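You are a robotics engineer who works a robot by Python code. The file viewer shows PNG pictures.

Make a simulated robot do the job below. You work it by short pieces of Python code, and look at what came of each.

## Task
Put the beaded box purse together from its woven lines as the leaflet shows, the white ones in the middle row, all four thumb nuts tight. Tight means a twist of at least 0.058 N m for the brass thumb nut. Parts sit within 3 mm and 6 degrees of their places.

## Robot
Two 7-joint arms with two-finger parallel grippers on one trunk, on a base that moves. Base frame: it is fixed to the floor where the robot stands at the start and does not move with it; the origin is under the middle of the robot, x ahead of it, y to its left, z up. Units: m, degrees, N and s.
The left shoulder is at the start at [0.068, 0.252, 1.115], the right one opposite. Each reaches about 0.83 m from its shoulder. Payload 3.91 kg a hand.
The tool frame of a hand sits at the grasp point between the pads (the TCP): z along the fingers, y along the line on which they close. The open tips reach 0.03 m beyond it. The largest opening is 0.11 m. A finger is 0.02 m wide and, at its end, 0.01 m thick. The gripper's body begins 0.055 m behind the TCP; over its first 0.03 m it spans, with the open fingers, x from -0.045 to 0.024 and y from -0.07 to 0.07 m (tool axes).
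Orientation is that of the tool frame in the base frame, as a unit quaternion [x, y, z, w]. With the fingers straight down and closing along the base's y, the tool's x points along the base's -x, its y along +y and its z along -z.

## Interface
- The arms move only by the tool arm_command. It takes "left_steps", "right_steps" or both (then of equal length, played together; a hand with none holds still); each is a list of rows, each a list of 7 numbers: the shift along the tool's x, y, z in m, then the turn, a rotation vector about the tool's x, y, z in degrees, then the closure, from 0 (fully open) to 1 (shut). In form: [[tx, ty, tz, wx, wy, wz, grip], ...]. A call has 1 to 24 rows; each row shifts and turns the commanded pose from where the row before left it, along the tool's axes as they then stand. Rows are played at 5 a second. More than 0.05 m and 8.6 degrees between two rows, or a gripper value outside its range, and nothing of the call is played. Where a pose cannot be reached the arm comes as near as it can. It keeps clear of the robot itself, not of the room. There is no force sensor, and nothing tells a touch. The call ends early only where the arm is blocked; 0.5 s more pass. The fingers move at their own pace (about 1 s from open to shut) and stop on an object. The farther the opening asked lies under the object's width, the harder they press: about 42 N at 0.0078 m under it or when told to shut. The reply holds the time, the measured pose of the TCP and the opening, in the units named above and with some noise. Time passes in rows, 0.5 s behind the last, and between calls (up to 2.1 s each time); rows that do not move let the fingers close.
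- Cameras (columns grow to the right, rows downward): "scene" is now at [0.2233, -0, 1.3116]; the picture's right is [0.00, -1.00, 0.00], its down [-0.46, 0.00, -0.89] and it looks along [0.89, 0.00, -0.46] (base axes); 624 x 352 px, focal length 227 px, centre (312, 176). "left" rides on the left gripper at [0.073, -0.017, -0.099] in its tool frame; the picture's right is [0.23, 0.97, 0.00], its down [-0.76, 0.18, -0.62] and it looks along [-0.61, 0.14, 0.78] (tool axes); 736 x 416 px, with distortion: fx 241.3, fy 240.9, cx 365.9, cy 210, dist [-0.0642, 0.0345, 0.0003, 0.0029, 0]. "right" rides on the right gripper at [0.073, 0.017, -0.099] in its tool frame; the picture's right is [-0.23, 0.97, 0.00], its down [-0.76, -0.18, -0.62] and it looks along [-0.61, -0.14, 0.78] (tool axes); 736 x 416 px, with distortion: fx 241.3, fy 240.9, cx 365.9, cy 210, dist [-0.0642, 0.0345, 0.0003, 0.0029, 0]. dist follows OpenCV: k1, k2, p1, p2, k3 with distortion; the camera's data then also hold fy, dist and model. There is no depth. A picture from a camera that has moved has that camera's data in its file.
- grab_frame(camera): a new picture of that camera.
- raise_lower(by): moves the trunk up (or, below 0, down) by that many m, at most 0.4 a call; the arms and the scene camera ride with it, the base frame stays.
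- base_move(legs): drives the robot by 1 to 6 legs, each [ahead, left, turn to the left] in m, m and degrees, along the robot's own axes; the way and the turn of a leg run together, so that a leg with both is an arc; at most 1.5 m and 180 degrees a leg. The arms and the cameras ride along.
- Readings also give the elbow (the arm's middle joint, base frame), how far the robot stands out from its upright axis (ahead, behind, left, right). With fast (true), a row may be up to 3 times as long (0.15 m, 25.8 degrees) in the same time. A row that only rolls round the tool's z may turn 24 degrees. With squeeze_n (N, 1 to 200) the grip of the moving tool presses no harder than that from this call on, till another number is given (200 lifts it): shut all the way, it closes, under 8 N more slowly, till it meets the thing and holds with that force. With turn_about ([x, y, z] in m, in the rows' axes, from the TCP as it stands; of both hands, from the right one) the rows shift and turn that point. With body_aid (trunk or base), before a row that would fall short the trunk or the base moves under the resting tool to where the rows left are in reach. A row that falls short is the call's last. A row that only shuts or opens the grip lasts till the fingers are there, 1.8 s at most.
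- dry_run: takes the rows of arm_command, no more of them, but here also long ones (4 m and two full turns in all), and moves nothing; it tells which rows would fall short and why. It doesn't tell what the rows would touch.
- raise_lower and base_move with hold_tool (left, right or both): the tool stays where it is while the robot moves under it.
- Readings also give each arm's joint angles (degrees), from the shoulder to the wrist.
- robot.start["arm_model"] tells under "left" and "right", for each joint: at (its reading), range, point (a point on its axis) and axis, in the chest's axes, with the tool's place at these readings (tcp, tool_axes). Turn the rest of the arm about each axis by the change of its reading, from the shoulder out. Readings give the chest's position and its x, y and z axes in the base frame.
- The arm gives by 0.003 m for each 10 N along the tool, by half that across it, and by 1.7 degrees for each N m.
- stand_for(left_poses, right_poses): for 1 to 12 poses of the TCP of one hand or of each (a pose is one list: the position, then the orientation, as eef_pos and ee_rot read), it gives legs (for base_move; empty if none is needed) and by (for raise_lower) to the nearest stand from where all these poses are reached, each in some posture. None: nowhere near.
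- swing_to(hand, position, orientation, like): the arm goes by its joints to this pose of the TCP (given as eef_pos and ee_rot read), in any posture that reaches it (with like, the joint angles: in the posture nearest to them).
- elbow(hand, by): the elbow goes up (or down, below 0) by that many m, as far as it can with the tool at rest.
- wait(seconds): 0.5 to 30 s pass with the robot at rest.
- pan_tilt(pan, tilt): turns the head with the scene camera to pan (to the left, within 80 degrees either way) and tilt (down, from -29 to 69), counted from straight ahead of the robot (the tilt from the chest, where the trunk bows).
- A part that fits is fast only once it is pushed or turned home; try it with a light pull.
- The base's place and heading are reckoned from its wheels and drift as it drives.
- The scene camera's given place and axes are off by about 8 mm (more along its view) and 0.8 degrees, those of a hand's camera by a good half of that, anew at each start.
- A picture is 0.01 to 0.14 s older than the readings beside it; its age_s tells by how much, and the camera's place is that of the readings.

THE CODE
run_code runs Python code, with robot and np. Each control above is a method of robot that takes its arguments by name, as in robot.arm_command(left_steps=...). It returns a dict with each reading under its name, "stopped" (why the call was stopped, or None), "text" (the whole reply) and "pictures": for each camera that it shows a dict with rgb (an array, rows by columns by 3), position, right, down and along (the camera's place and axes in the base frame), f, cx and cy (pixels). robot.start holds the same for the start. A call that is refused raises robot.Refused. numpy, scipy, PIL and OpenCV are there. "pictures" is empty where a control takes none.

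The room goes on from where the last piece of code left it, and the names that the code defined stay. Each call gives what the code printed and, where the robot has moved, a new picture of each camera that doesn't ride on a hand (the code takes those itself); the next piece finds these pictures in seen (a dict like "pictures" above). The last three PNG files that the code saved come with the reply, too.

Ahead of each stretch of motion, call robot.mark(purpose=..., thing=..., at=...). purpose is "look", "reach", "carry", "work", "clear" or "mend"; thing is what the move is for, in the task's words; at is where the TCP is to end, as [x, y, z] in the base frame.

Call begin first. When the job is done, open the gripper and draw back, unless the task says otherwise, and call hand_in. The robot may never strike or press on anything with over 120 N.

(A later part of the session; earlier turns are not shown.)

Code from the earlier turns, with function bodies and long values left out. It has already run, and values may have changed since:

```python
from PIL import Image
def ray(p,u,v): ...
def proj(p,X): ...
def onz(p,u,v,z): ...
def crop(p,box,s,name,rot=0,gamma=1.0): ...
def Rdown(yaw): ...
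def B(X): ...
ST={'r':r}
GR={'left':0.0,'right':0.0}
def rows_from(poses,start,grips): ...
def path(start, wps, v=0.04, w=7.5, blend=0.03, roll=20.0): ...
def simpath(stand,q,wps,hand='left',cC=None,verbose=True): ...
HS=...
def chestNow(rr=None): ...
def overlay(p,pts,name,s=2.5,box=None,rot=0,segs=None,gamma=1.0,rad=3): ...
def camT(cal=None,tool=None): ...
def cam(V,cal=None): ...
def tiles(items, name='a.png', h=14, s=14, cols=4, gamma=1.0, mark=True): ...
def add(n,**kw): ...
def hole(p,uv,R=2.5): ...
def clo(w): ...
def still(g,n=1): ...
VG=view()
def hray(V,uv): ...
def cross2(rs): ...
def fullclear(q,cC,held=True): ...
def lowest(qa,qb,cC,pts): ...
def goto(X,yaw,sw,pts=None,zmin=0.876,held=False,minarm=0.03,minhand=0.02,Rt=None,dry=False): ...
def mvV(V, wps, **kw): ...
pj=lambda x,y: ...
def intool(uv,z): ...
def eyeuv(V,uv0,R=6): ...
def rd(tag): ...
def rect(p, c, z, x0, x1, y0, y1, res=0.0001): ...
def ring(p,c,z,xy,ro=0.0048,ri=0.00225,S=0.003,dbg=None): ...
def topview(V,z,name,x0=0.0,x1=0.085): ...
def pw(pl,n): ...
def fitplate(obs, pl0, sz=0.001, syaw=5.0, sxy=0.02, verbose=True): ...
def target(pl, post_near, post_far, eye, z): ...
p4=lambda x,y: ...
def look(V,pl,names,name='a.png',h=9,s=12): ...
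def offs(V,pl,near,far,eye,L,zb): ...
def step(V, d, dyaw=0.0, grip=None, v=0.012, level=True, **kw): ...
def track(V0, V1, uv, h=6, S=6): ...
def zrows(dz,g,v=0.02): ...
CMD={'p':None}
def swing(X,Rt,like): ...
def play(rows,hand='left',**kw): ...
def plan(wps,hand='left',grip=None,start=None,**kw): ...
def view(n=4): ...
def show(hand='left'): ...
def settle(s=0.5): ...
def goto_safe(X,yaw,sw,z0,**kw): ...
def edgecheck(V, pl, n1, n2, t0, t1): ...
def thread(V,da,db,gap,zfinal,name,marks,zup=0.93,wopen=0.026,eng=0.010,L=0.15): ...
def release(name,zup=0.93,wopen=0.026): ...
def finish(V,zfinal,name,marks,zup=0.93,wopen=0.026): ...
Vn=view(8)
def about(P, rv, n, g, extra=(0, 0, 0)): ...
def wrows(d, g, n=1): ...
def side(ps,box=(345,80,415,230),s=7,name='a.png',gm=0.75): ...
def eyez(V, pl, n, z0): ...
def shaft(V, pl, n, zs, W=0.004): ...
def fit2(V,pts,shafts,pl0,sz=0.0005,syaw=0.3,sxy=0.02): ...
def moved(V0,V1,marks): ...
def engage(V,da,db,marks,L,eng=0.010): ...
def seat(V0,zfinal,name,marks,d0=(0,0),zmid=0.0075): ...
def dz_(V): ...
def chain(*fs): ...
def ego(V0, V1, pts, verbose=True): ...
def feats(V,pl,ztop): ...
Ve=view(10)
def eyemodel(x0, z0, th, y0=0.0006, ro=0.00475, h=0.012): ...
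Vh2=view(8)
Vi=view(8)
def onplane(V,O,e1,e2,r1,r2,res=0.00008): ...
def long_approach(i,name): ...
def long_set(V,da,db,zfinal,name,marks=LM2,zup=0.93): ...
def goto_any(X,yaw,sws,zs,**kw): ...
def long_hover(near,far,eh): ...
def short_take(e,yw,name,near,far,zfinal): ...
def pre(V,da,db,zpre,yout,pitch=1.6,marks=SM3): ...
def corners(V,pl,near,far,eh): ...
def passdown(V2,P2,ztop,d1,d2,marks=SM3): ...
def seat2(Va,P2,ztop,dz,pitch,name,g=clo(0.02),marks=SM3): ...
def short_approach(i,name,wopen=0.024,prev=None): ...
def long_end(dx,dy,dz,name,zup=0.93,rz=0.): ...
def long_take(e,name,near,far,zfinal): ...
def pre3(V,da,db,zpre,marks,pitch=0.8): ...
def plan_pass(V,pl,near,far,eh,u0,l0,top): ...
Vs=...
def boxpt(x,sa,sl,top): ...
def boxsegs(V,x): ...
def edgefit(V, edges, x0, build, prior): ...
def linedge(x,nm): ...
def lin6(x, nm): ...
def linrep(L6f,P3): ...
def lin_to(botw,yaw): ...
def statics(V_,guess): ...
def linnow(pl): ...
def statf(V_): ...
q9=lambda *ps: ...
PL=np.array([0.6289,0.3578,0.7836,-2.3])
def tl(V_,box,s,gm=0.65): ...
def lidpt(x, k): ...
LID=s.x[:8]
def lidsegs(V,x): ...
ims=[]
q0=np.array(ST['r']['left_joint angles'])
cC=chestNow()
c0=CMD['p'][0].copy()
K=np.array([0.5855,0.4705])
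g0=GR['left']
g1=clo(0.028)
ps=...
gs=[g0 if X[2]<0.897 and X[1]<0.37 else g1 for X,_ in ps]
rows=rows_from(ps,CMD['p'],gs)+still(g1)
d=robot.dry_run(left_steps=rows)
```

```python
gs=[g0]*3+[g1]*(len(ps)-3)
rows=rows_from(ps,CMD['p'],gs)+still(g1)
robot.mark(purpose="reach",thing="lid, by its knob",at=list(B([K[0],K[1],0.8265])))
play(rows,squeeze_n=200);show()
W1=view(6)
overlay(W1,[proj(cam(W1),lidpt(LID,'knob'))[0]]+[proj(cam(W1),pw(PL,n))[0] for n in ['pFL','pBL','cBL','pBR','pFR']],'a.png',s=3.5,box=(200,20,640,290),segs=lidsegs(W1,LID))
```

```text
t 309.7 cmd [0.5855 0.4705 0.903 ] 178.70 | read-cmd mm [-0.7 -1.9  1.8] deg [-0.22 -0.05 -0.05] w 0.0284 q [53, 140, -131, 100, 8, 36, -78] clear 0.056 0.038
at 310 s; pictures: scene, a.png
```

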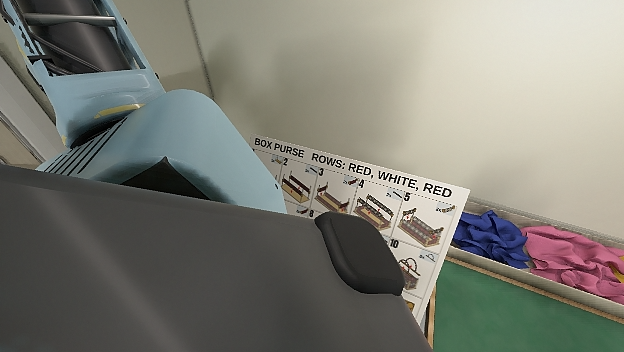

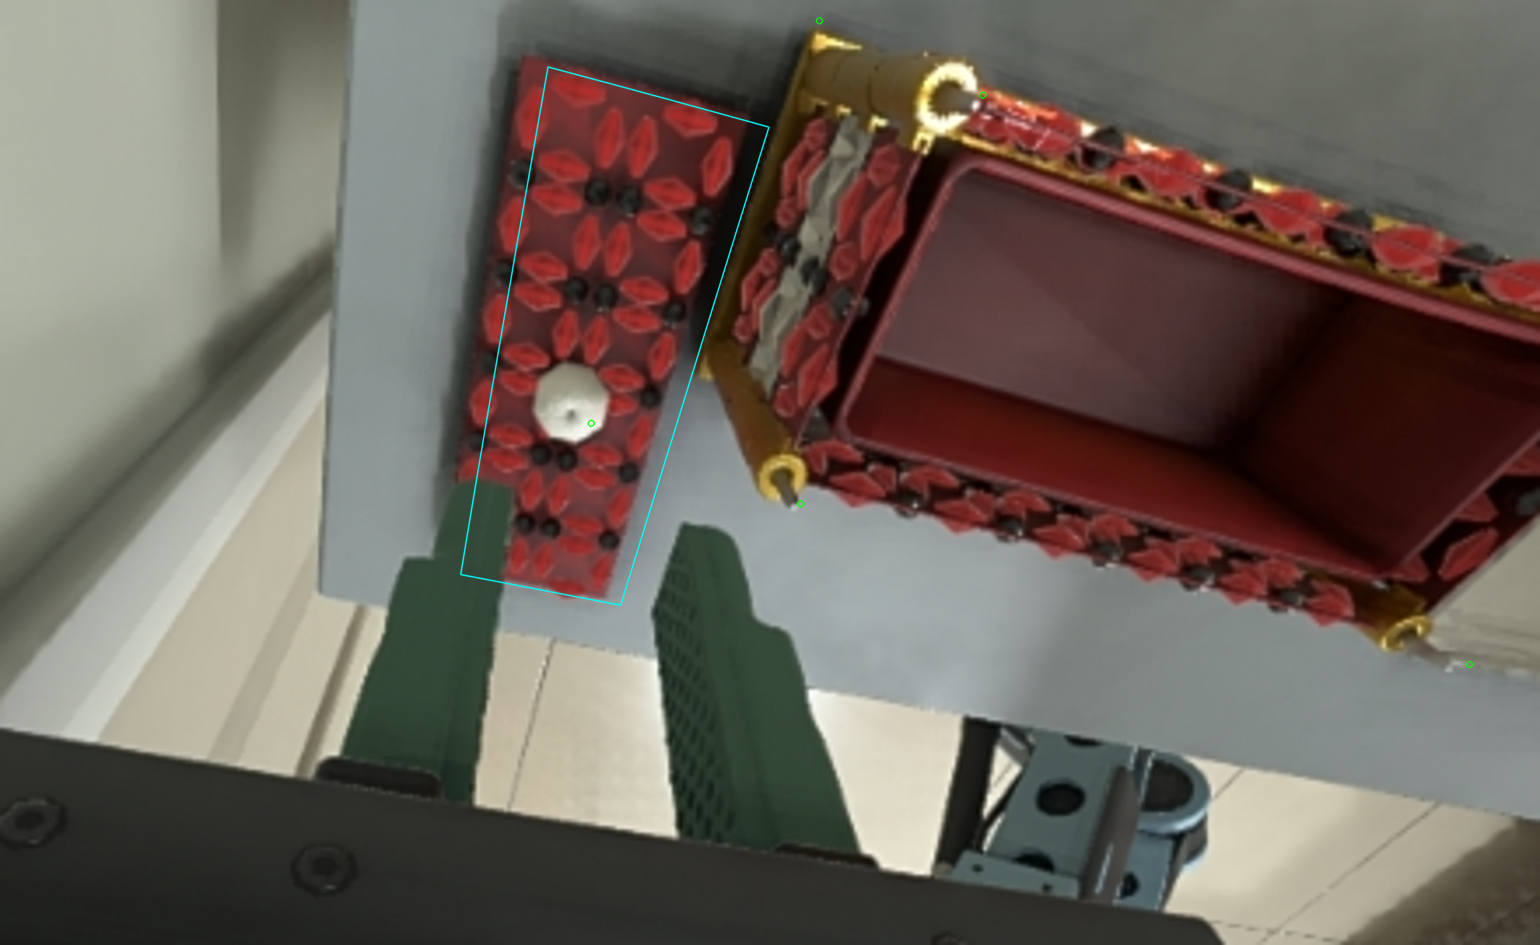

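```python
f_=lambda x,y:(200+x/3.5-0.5,20+y/3.5-0.5)
tiles([(W1,f_(522,55),'FL'),(W1,f_(748,113),'FR'),(W1,f_(605,597),'NR'),(W1,f_(571,402),'knob'),(W1,f_(976,103),'pBL'),(W1,f_(795,507),'pFL'),(W1,f_(1450,665),'pFR'),(W1,f_(815,32),'cBL')],'a.png',h=13,s=14,cols=4,gamma=0.75)
```

```text
at 310 s; pictures: a.png
```

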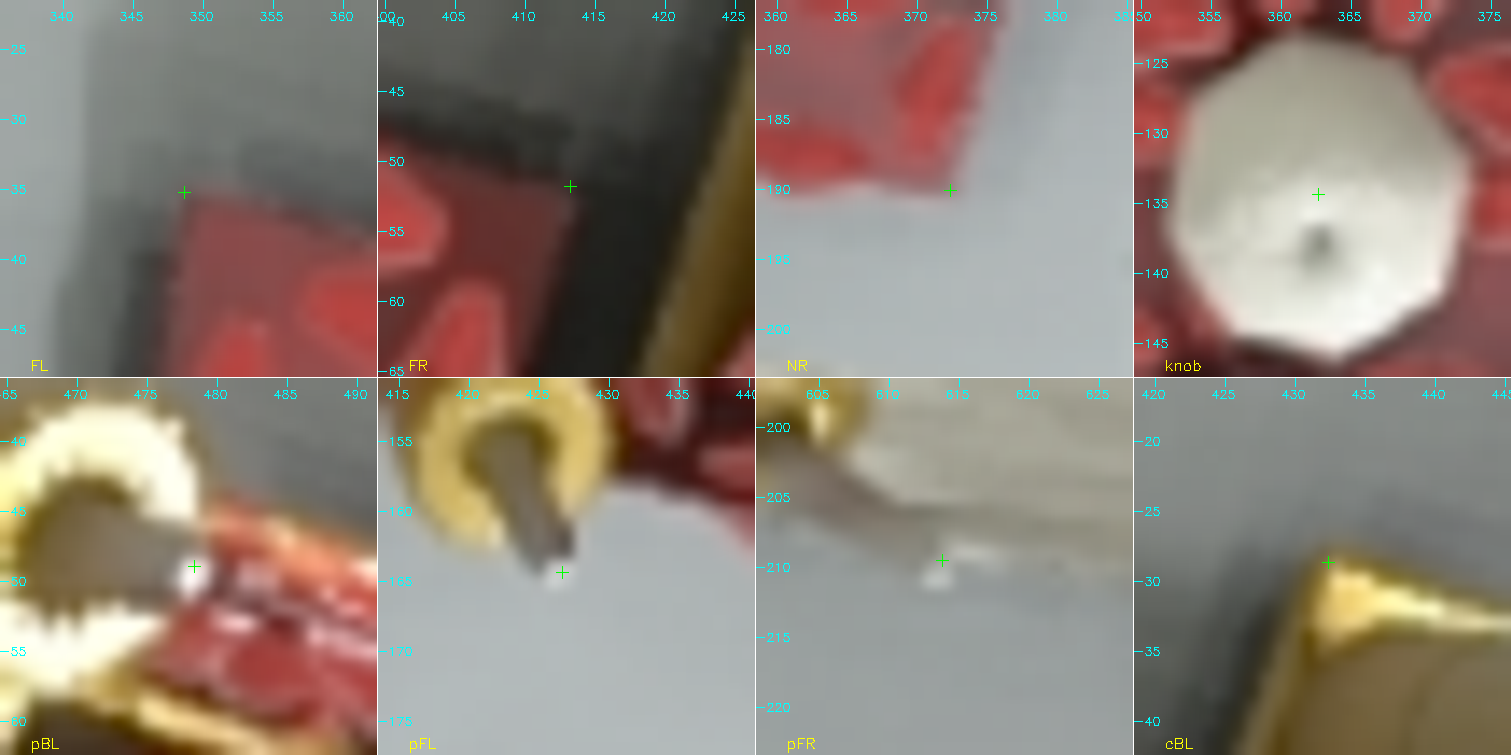

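```python
P1w=fit2(W1,[('pBL',(478.2,49.6)),('pFL',(426.4,164.4)),('pFR',(613.4,210.6)),('cBL',(432.4,28.3))],[],PL,sz=0.003,syaw=1)
c=cam(W1)
for z in (0.7855,0.787,0.789):
    A_,B_,C_=[onz(c,*uv,z) for uv in [(348.7,35.0),(413.8,52.3),(372.6,190.6)]]
    print(z,A_.round(4),B_.round(4),C_.round(4),'W %.4f L %.4f'%(np.linalg.norm(A_-B_),np.linalg.norm(B_-C_)),'centre',((A_+C_)/2).round(4),'yaw %.2f %.2f'%(np.degrees(np.arctan2(*(B_-C_)[1::-1])),np.degrees(np.arctan2(*(A_-B_)[1::-1]))-90))
for z in (0.802,0.804,0.806,0.808): print('knob centre',z,onz(c,362.8,134.6,z).round(4))
for z in (0.810,0.812,0.814): print('knob dimple',z,onz(c,362.7,138.0,z).round(4))
```

```text
plate [ 0.6268  0.358   0.7821 -2.7749] sd [0.32 0.37 0.69 0.22] {'pBL': [-0.3, 0.5], 'pFL': [-0.1, -0.1], 'pFR': [0.5, 0.2], 'cBL': [0.3, -0.4]}
0.7855 [0.6529 0.4984 0.7855] [0.6521 0.4474 0.7855] [0.5209 0.4505 0.7855] W 0.0510 L 0.1312 centre [0.5869 0.4744 0.7855] yaw -1.34 -0.97
0.787 [0.653  0.4983 0.787 ] [0.6521 0.4477 0.787 ] [0.5219 0.4507 0.787 ] W 0.0507 L 0.1303 centre [0.5874 0.4745 0.787 ] yaw -1.34 -0.97
0.789 [0.6531 0.4982 0.789 ] [0.6522 0.448  0.789 ] [0.5231 0.451  0.789 ] W 0.0502 L 0.1291 centre [0.5881 0.4746 0.789 ] yaw -1.34 -0.97
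knob centre 0.802 [0.5858 0.4739 0.802 ]
knob centre 0.804 [0.5865 0.474  0.804 ]
knob centre 0.806 [0.5873 0.4742 0.806 ]
knob centre 0.808 [0.588  0.4743 0.808 ]
knob dimple 0.81 [0.5859 0.4739 0.81  ]
knob dimple 0.812 [0.5866 0.474  0.812 ]
knob dimple 0.814 [0.5874 0.4742 0.814 ]
at 310 s; pictures: none, as the robot has not moved
```

```python
ct=camT()
for x,y in [(735,540),(752,618),(790,640),(808,690),(860,845),(402,562),(345,752)]:
    o,d=ray(ct,*f_(x,y))
    print([(o+d*(xx-o[0])/d[0]).round(4) for xx in (0.007,0.01)])
print(pw(P1w,'pFL'))
```

```text
[array([0.007 , 0.0262, 0.033 ]), array([0.01  , 0.0243, 0.027 ])]
[array([0.007 , 0.0253, 0.0079]), array([0.01  , 0.0234, 0.0031])]
[array([0.007 , 0.0308, 0.0038]), array([ 0.01  ,  0.0286, -0.0009])]
[array([ 0.007 ,  0.0311, -0.0082]), array([ 0.01  ,  0.0289, -0.0124])]
[array([ 0.007 ,  0.0313, -0.0366]), array([ 0.01  ,  0.0291, -0.0394])]
[array([ 0.007 , -0.0288,  0.0046]), array([ 0.01  , -0.0283, -0.0001])]
[array([ 0.007 , -0.0282, -0.035 ]), array([ 0.01  , -0.0277, -0.038 ])]
[0.5985 0.4344 0.8656]
at 310 s; pictures: none, as the robot has not moved
```

```python
Xg=np.array([0.5868,0.4742,0.8255])
rows=plan([([Xg[0],Xg[1],0.885],Rdown(178.7)),(Xg,Rdown(178.7))],v=0.018,blend=0.01)+still(GR['left'])
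play(rows);show()
W2=view(4)
ct=camT()
overlay(W2,[proj(ct,[0,0,0.0205])[0]],'a.png',s=4,box=(240,20,540,260),segs=lidsegs(W2,np.array([0.5869,0.4744,-1.2,0.1312,0.051,0.7855,0.81,0.003])))
```

```text
t 311.3 cmd [0.5868 0.4742 0.8255] 178.70 | read-cmd mm [-0.5 -0.9 -0.6] deg [-0.14  0.09  0.17] w 0.0284 q [63, 132, -138, 96, 9, 28, -78] clear 0.051 0.034
at 311 s; pictures: scene, a.png
```

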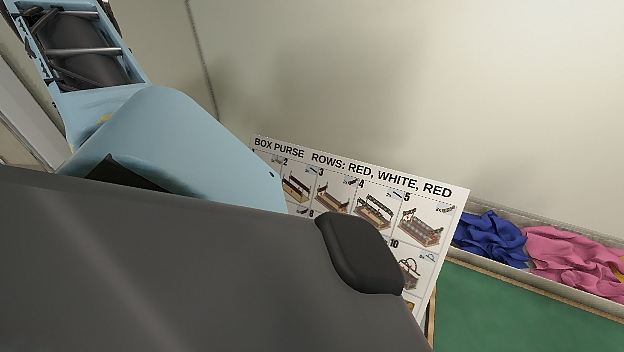

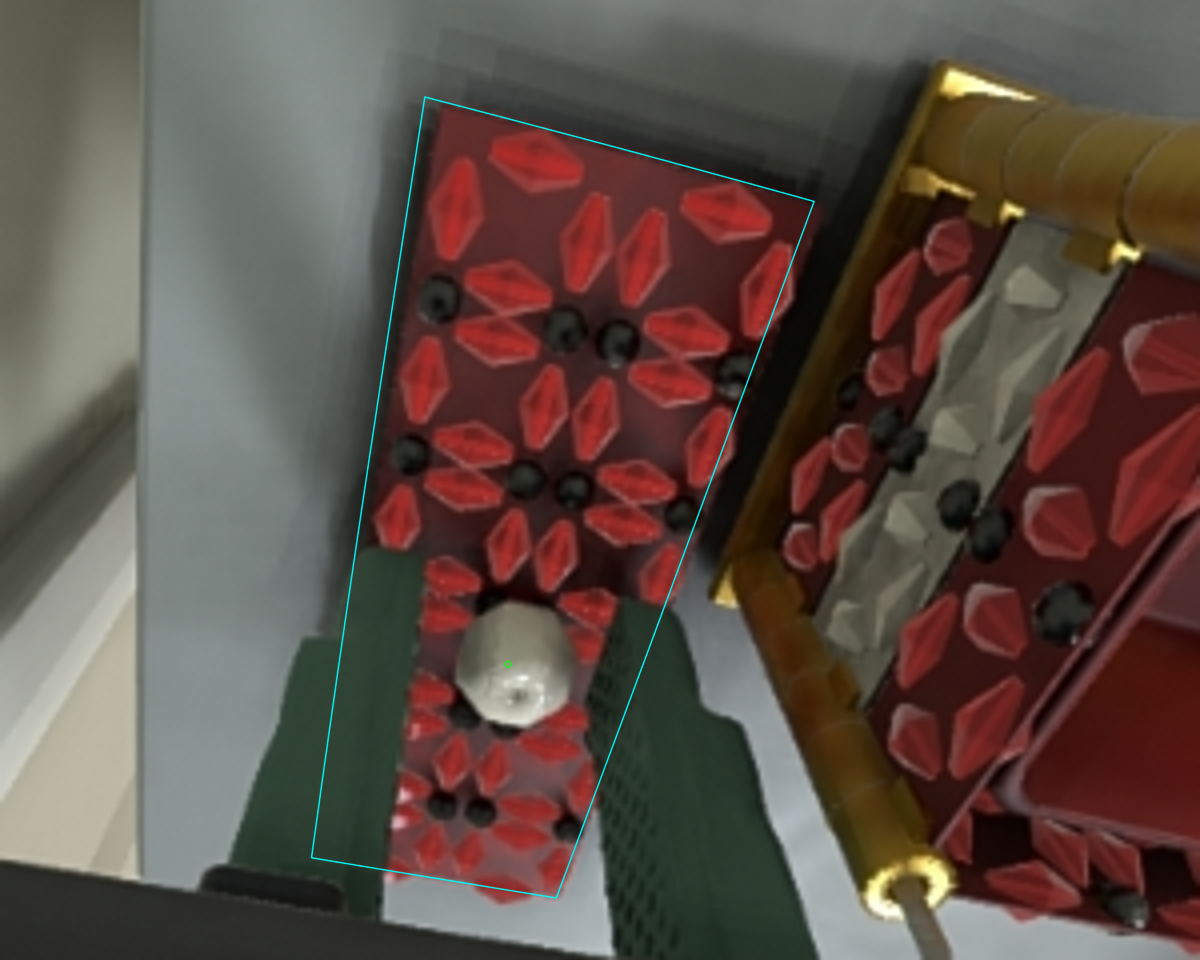

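```python
play([[0,0,0,0,0,0,1.0]],squeeze_n=28);show()
W3=view(4)
crop(W3,(240,20,540,260),4,'a.png')
```

```text
t 312.3 cmd [0.5868 0.4742 0.8255] 178.70 | read-cmd mm [-0.5 -1.2 -0.8] deg [-0.16  0.2  -0.19] w 0.016 q [63, 133, -138, 96, 9, 28, -78] clear 0.052 0.034
at 312 s; pictures: scene, a.png
```

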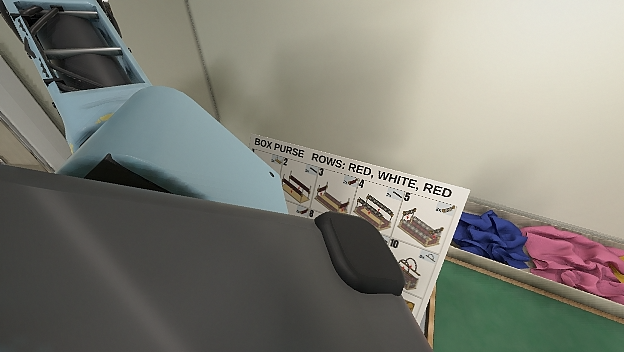

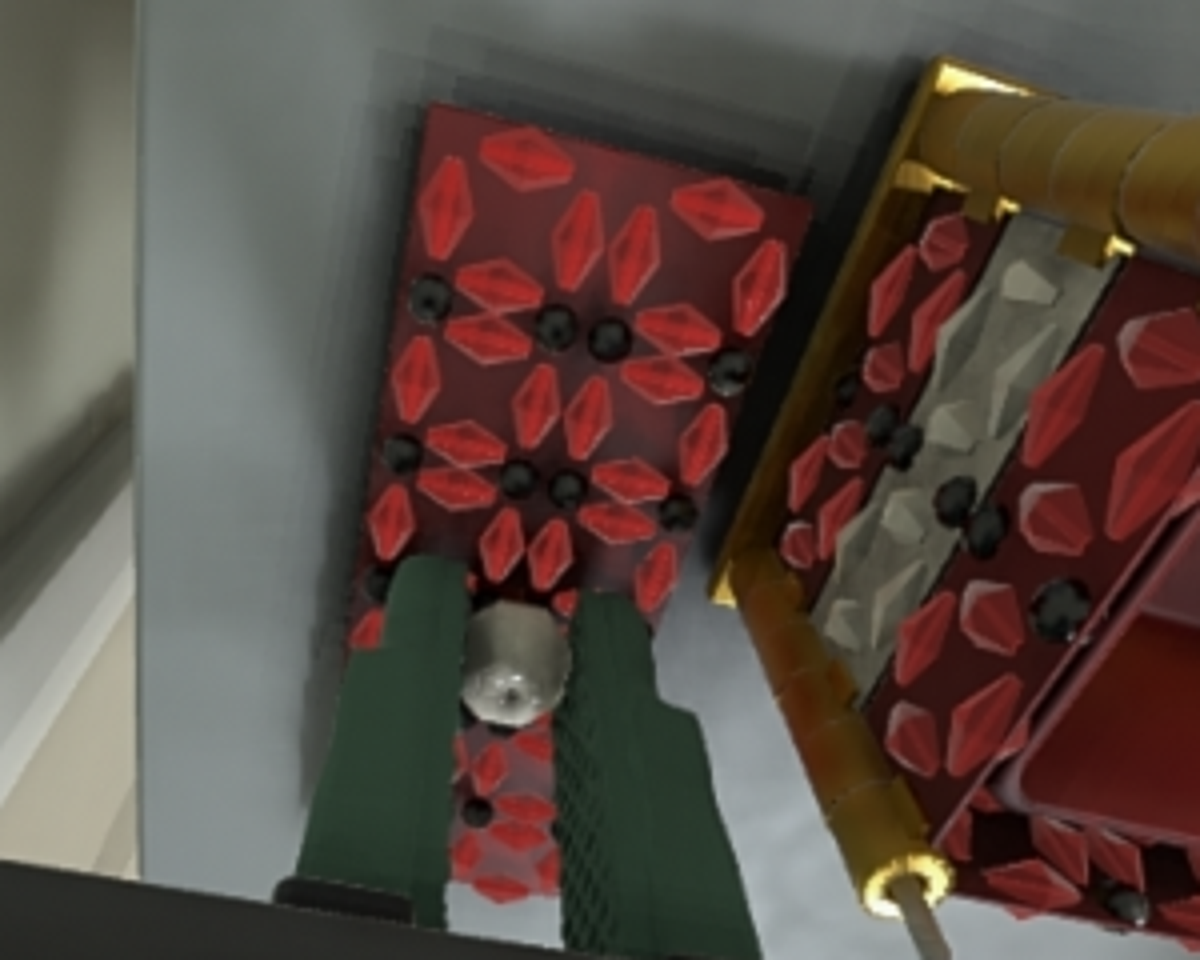

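```python
robot.mark(purpose="carry",thing="lid, onto the lining",at=list(B([0.6285,0.3585,0.8915])))
c0=CMD['p'][0].copy();Xe=np.array([0.6285,0.3585,0.917])
wps=[(c0+[0,0.002,0.04],Rdown(178.7)),(c0+[0,0.002,0.092],Rdown(178.7)),([c0[0]+0.004,c0[1]-0.010,0.927],Rdown(186)),([0.624,0.370,0.927],Rdown(258)),(Xe,Rdown(267.5))]
ps=path(CMD['p'],wps,v=0.025,w=8.0,blend=0.012)
for X,Rr in ps: print(X.round(4),round(np.degrees(np.arctan2(-Rr[1,0],-Rr[0,0]))%360))
rows=rows_from(ps,CMD['p'],[1.0]*len(ps))+still(1.0,2)
d=robot.dry_run(left_steps=rows);print(d['text'][:300])
if 'every row is in reach' in d['text']:
    play(rows);show();W4=view(6);crop(W4,(200,0,600,280),3.5,'a.png')
```

```text
[0.5868 0.4749 0.839 ] 179
[0.5868 0.476  0.8635] 179
[0.5868 0.4762 0.888 ] 179
[0.587  0.4756 0.9125] 179
[0.5905 0.4653 0.9254] 185
[0.5942 0.4546 0.927 ] 193
[0.5978 0.4444 0.927 ] 201
[0.6014 0.4341 0.927 ] 209
[0.605  0.4238 0.927 ] 217
[0.6087 0.4135 0.927 ] 225
[0.6123 0.4033 0.927 ] 233
[0.6159 0.393  0.927 ] 240
[0.6195 0.3827 0.927 ] 248
[0.6231 0.3725 0.9267] 256
[0.6268 0.3628 0.9207] 264
[0.6285 0.3585 0.917 ] 268
every row is in reach
t 316.0 cmd [0.6285 0.3585 0.917 ] -92.50 | read-cmd mm [-0.6 -2.2  0. ] deg [-0.19 -0.29  0.01] w 0.016 q [19, 140, -112, 120, 45, 34, -9] clear 0.131 0.110
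at 316 s; pictures: scene, a.png
```

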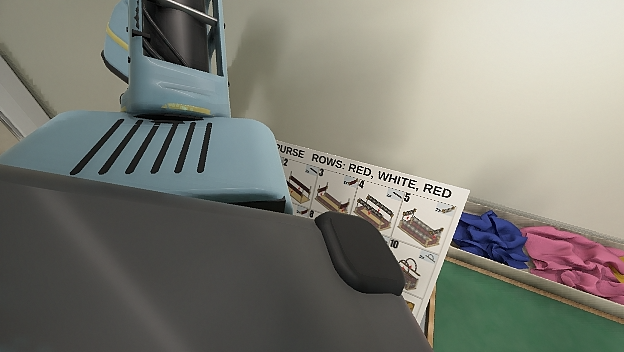

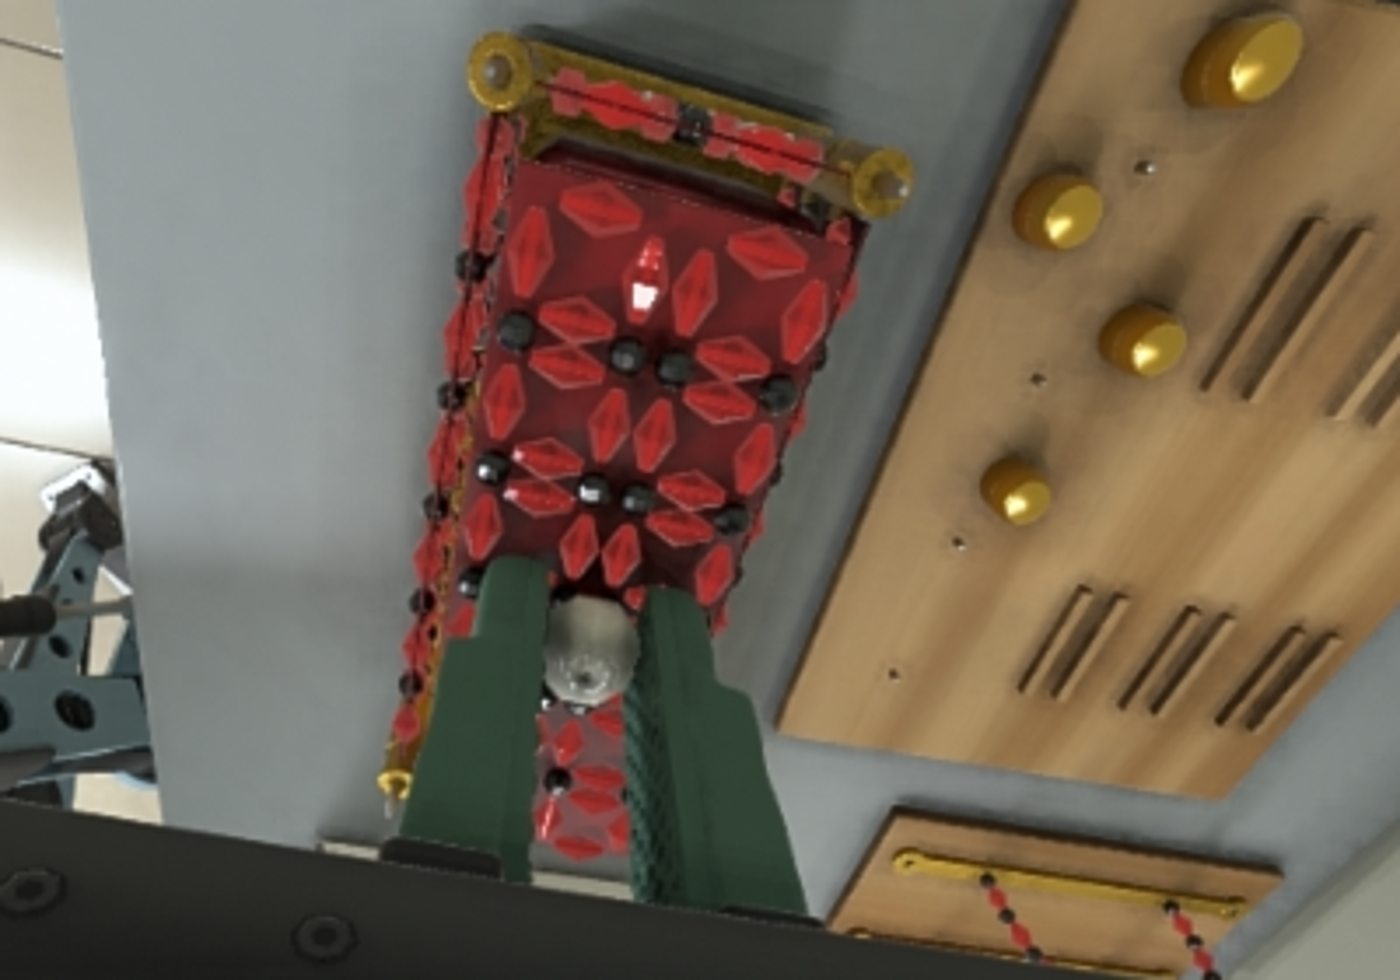

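```python
g3=lambda x,y:(240+x/4-0.5,20+y/4-0.5)
g4=lambda x,y:(200+x/3.5-0.5,y/3.5-0.5)
print(moved(W3,W4,[g3(430,298),g3(555,327),g3(609,339),g3(730,372),g3(518,478),g3(477,812),g3(500,887)]))
tiles([(W3,g3(430,103),'c1'),(W3,g3(812,200),'c2'),(W3,g3(500,885),'far'),(W3,g3(655,630),'r'),(W4,g4(492,70),'pFL'),(W4,g4(903,188),'pBL'),(W4,g4(388,815),'pFR'),(W4,g4(832,132),'cBL')],'a.png',h=13,s=14,cols=4,gamma=0.75)
```

```text
marks moved [[2.5, -6.0], [-0.62, 3.5], [-1.0, 2.12], [0.0, 0.38], [-1.38, 2.38], [1.5, 0.88], [0.0, 0.25]]
[np.float64(6.5), np.float64(3.5544901181463424), np.float64(2.344013651837378), np.float64(0.38), np.float64(2.751145216087293), np.float64(1.7390802166662698), np.float64(0.25)]
at 316 s; pictures: a.png
```

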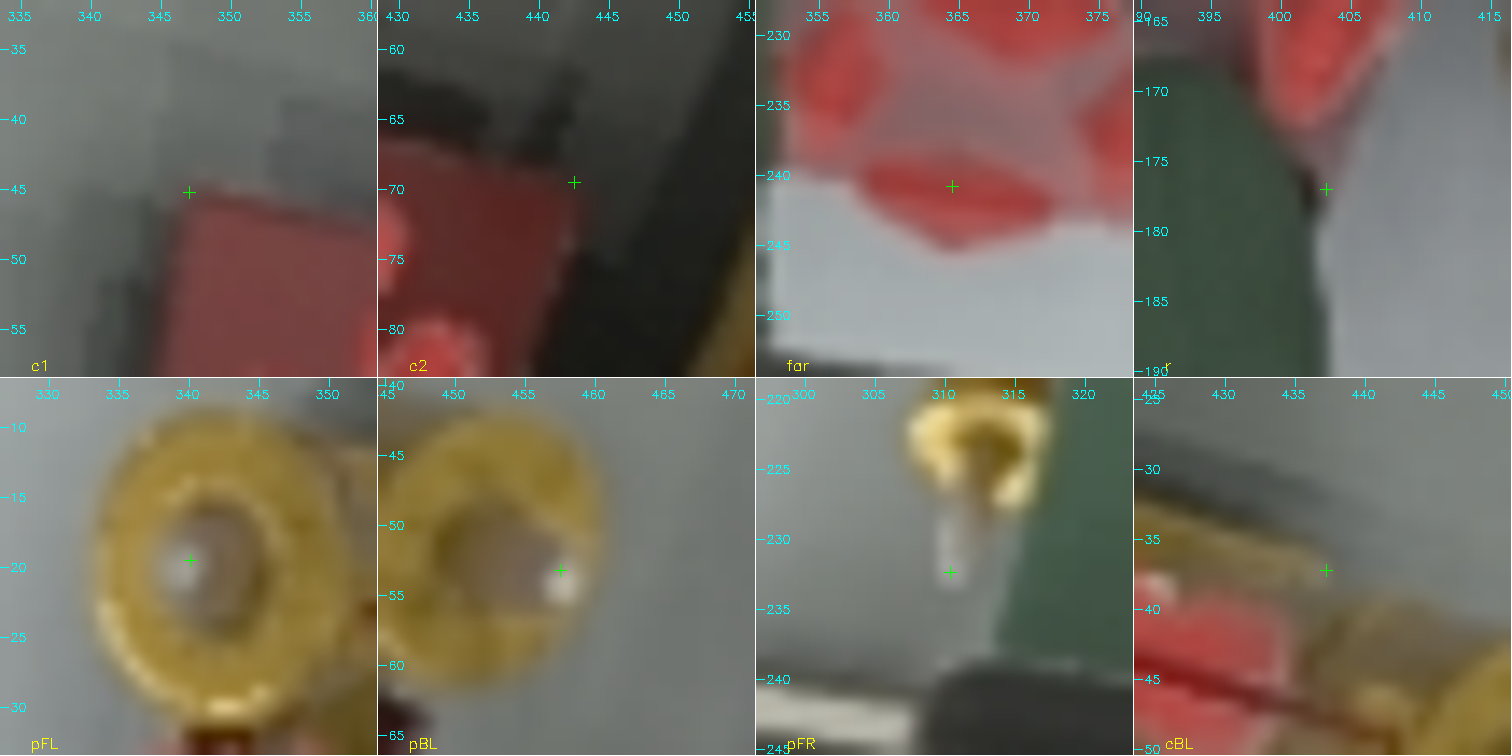

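```python
P4=fit2(W4,[('pFL',(339.4,20.0)),('pBL',(457.6,54.2)),('pFR',(310.5,232.6)),('cBL',(437.6,36.8))],[],PL,sz=0.002,syaw=1)
ct=camT()
for z in (0.036,0.038,0.040):
    A_,B_=[onz(ct,*uv,z) for uv in [(347.3,45.2),(443.0,69.6)]];F_=[onz(ct,*uv,z) for uv in [(353,239.8),(376,243.4)]];R_=onz(ct,404.6,174.5,z)
    print(z,(A_*1e3).round(1),(B_*1e3).round(1),[(f*1e3).round(1) for f in F_],(R_*1e3).round(1))
side([W3,W4],box=(310,35,460,255),s=5,name='a.png')
```

```text
plate [ 0.6287  0.3576  0.7832 -2.7953] sd [0.28 0.21 0.62 0.19] {'pFL': [0.0, -0.1], 'pBL': [-0.3, -0.2], 'pFR': [0.1, 0.2], 'cBL': [0.2, 0.3]}
0.036 [ 65.5 -24.7  36. ] [66.1 23.9 36. ] [array([-61.5,   3.1,  36. ]), array([-61.3,  22. ,  36. ])] [ 4.3 24.2 36. ]
0.038 [ 65.4 -24.8  38. ] [66.  24.5 38. ] [array([-63.5,   3.4,  38. ]), array([-63.3,  22.6,  38. ])] [ 3.3 24.8 38. ]
0.04 [ 65.2 -24.9  40. ] [65.8 25.1 40. ] [array([-65.5,   3.7,  40. ]), array([-65.3,  23.1,  40. ])] [ 2.2 25.4 40. ]
at 316 s; pictures: a.png
```

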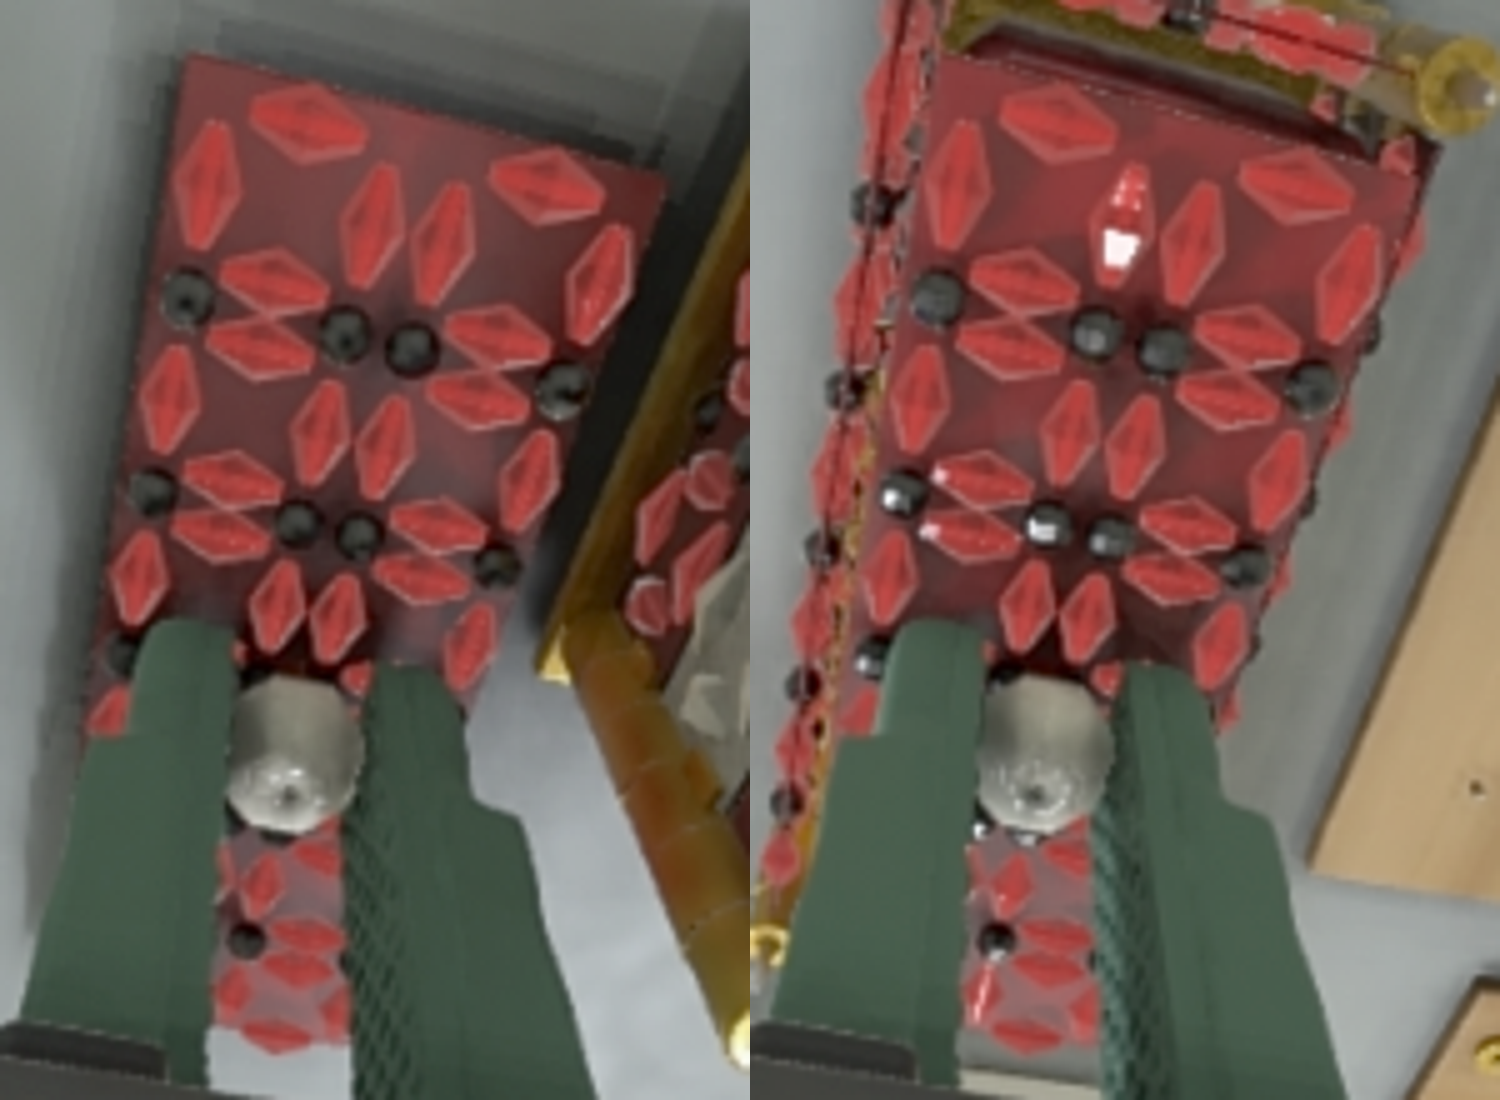

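```python
Xt=np.array([0.6292,0.3578,0.8975])
rows=plan([([Xt[0],Xt[1],0.911],Rdown(266.9)),(Xt,Rdown(266.9))],v=0.007,blend=0)+still(1.0,1)
play(rows);show();W5=view(6)
overlay(W5,[proj(cam(W5),pw(P4,n))[0] for n in ['pFL','pBL','pFR']],'a.png',box=(280,0,520,270),s=4.2)
tiles([(W5,proj(cam(W5),pw(P4,n))[0],n) for n in ['pFL','pBL','pFR']],'b.png',h=12,s=14,cols=3,gamma=0.75)
```

```text
t 317.1 cmd [0.6292 0.3578 0.8975] -93.10 | read-cmd mm [-2.1 -3.1  0.7] deg [-0.22 -0.13  0.1 ] w 0.016 q [20, 137, -112, 119, 48, 32, -12] clear 0.121 0.109
at 317 s; pictures: scene, a.png, b.png
```

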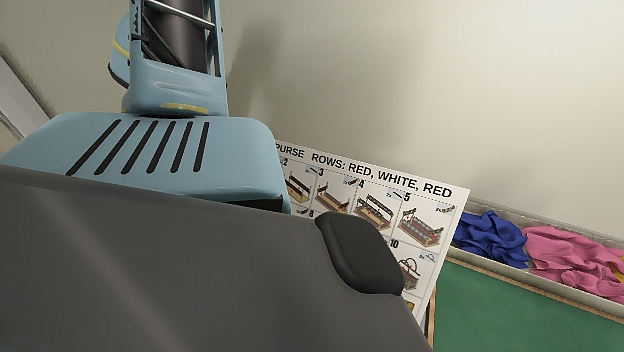

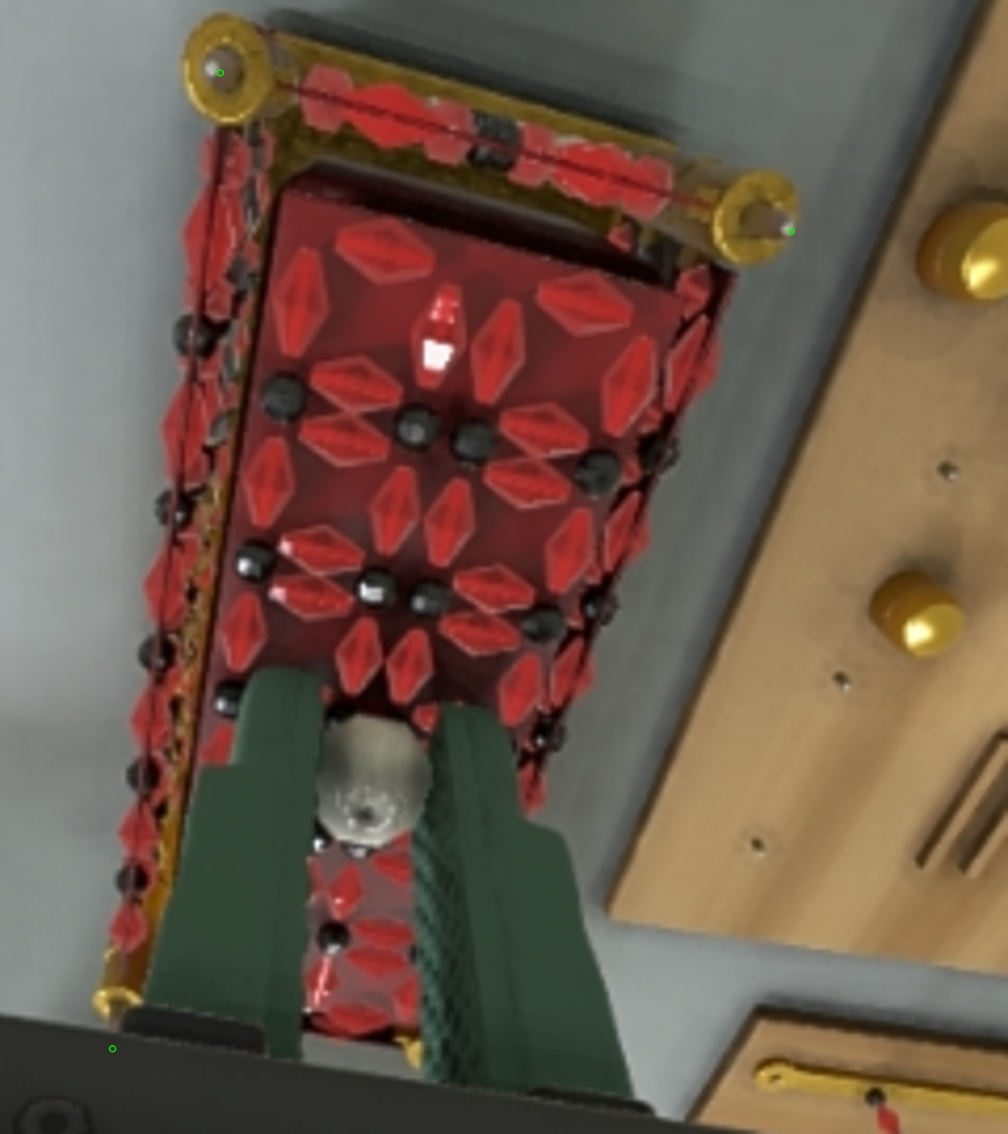

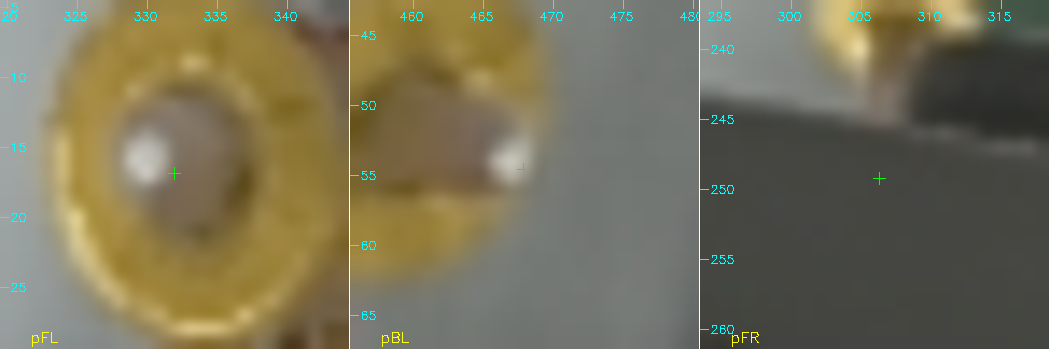

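```python
play(zrows(0.005,1.0,v=0.0025)+still(1.0,1));show();W6=view(6)
pts=[(330,16,0.867),(467,54,0.867),(333,16,0.8545),(459,51,0.8545),(397,33,0.8545),(326,79,0.8545),(321,121,0.8545),(317,155,0.8545),(314,184,0.8545),(505.5,111.5,0.79),(480,162,0.79),(460,201,0.79),(498,146,0.80)]
ego(W5,W6,pts)
g5=lambda x,y:(280+x/4.2-0.5,y/4.2-0.5)
moved(W5,W6,[g5(385,230),g5(585,280),g5(335,385),g5(545,410),g5(365,625),g5(360,1015)])
side([W5,W6],box=(295,0,480,255),s=4.2,name='a.png')
```

```text
t 318.0 cmd [0.6292 0.3578 0.8925] -93.10 | read-cmd mm [-1.8 -2.2  0.8] deg [-0.22 -0.13  0.1 ] w 0.016 q [21, 137, -112, 119, 48, 31, -12] clear 0.120 0.109
hand - cmd change: mm [-0.33 -0.03  0.91] deg [0.06 0.08 0.  ] n 13 rms px 0.11
marks moved [[0.12, 0.12], [0.0, 0.0], [0.0, 0.0], [0.0, 0.0], [0.0, 0.0], [-0.38, 0.0]]
at 318 s; pictures: scene, a.png
```

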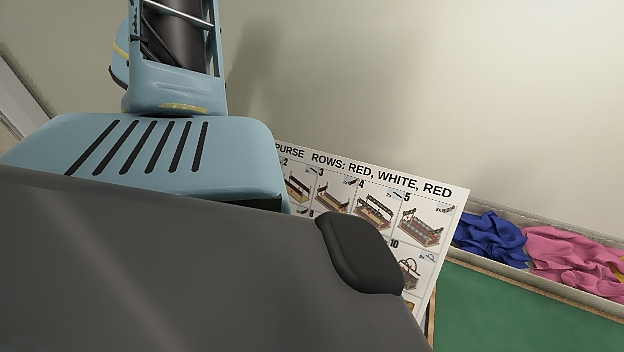

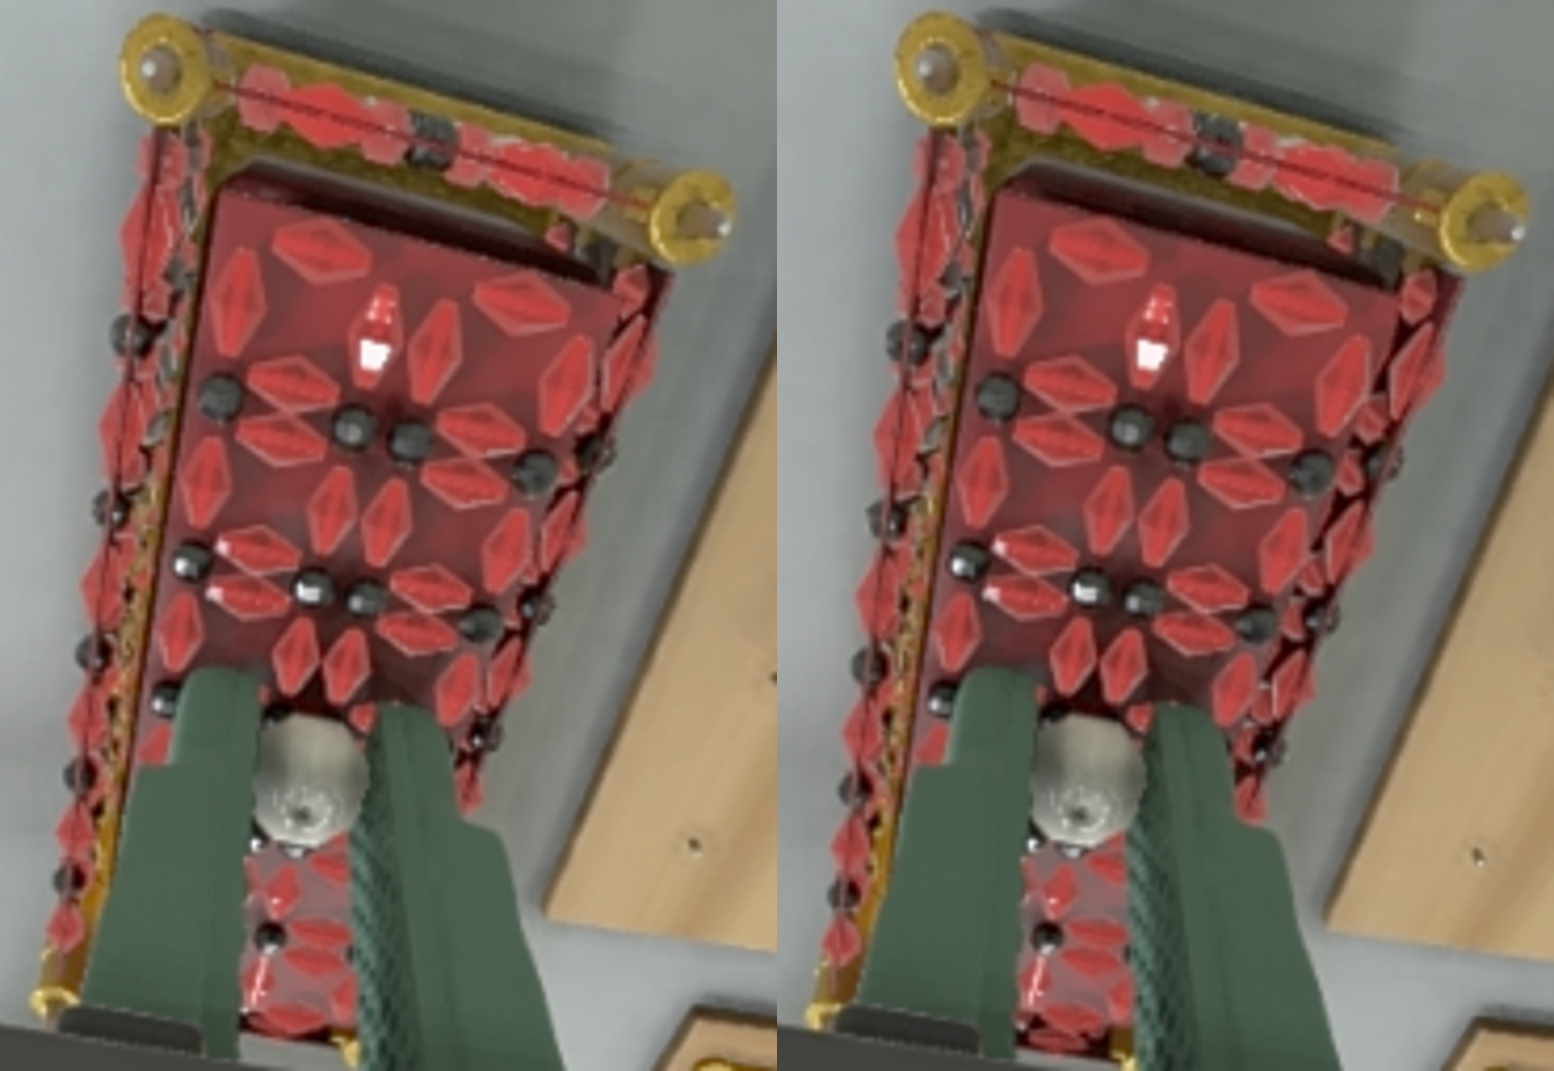

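```python
play(zrows(0.002,1.0,v=0.002)+still(1.0,1));show();W7=view(6)
ego(W5,W7,pts)
moved(W5,W7,[g5(385,230),g5(585,280),g5(335,385),g5(545,410),g5(365,625),g5(360,1015)])
side([W6,W7],box=(295,0,480,255),s=4.2,name='a.png')
```

```text
t 318.5 cmd [0.6292 0.3578 0.8905] -93.10 | read-cmd mm [-2.1 -1.6 -0.3] deg [-0.22 -0.13  0.1 ] w 0.016 q [21, 136, -112, 119, 48, 31, -12] clear 0.119 0.109
hand - cmd change: mm [-0.29  0.11  0.57] deg [0.06 0.09 0.  ] n 12 rms px 0.12
marks moved [[0.12, 0.12], [-0.12, 0.12], [0.0, 0.0], [0.0, 0.0], [0.0, 0.0], [0.25, 0.0]]
at 319 s; pictures: scene, a.png
```

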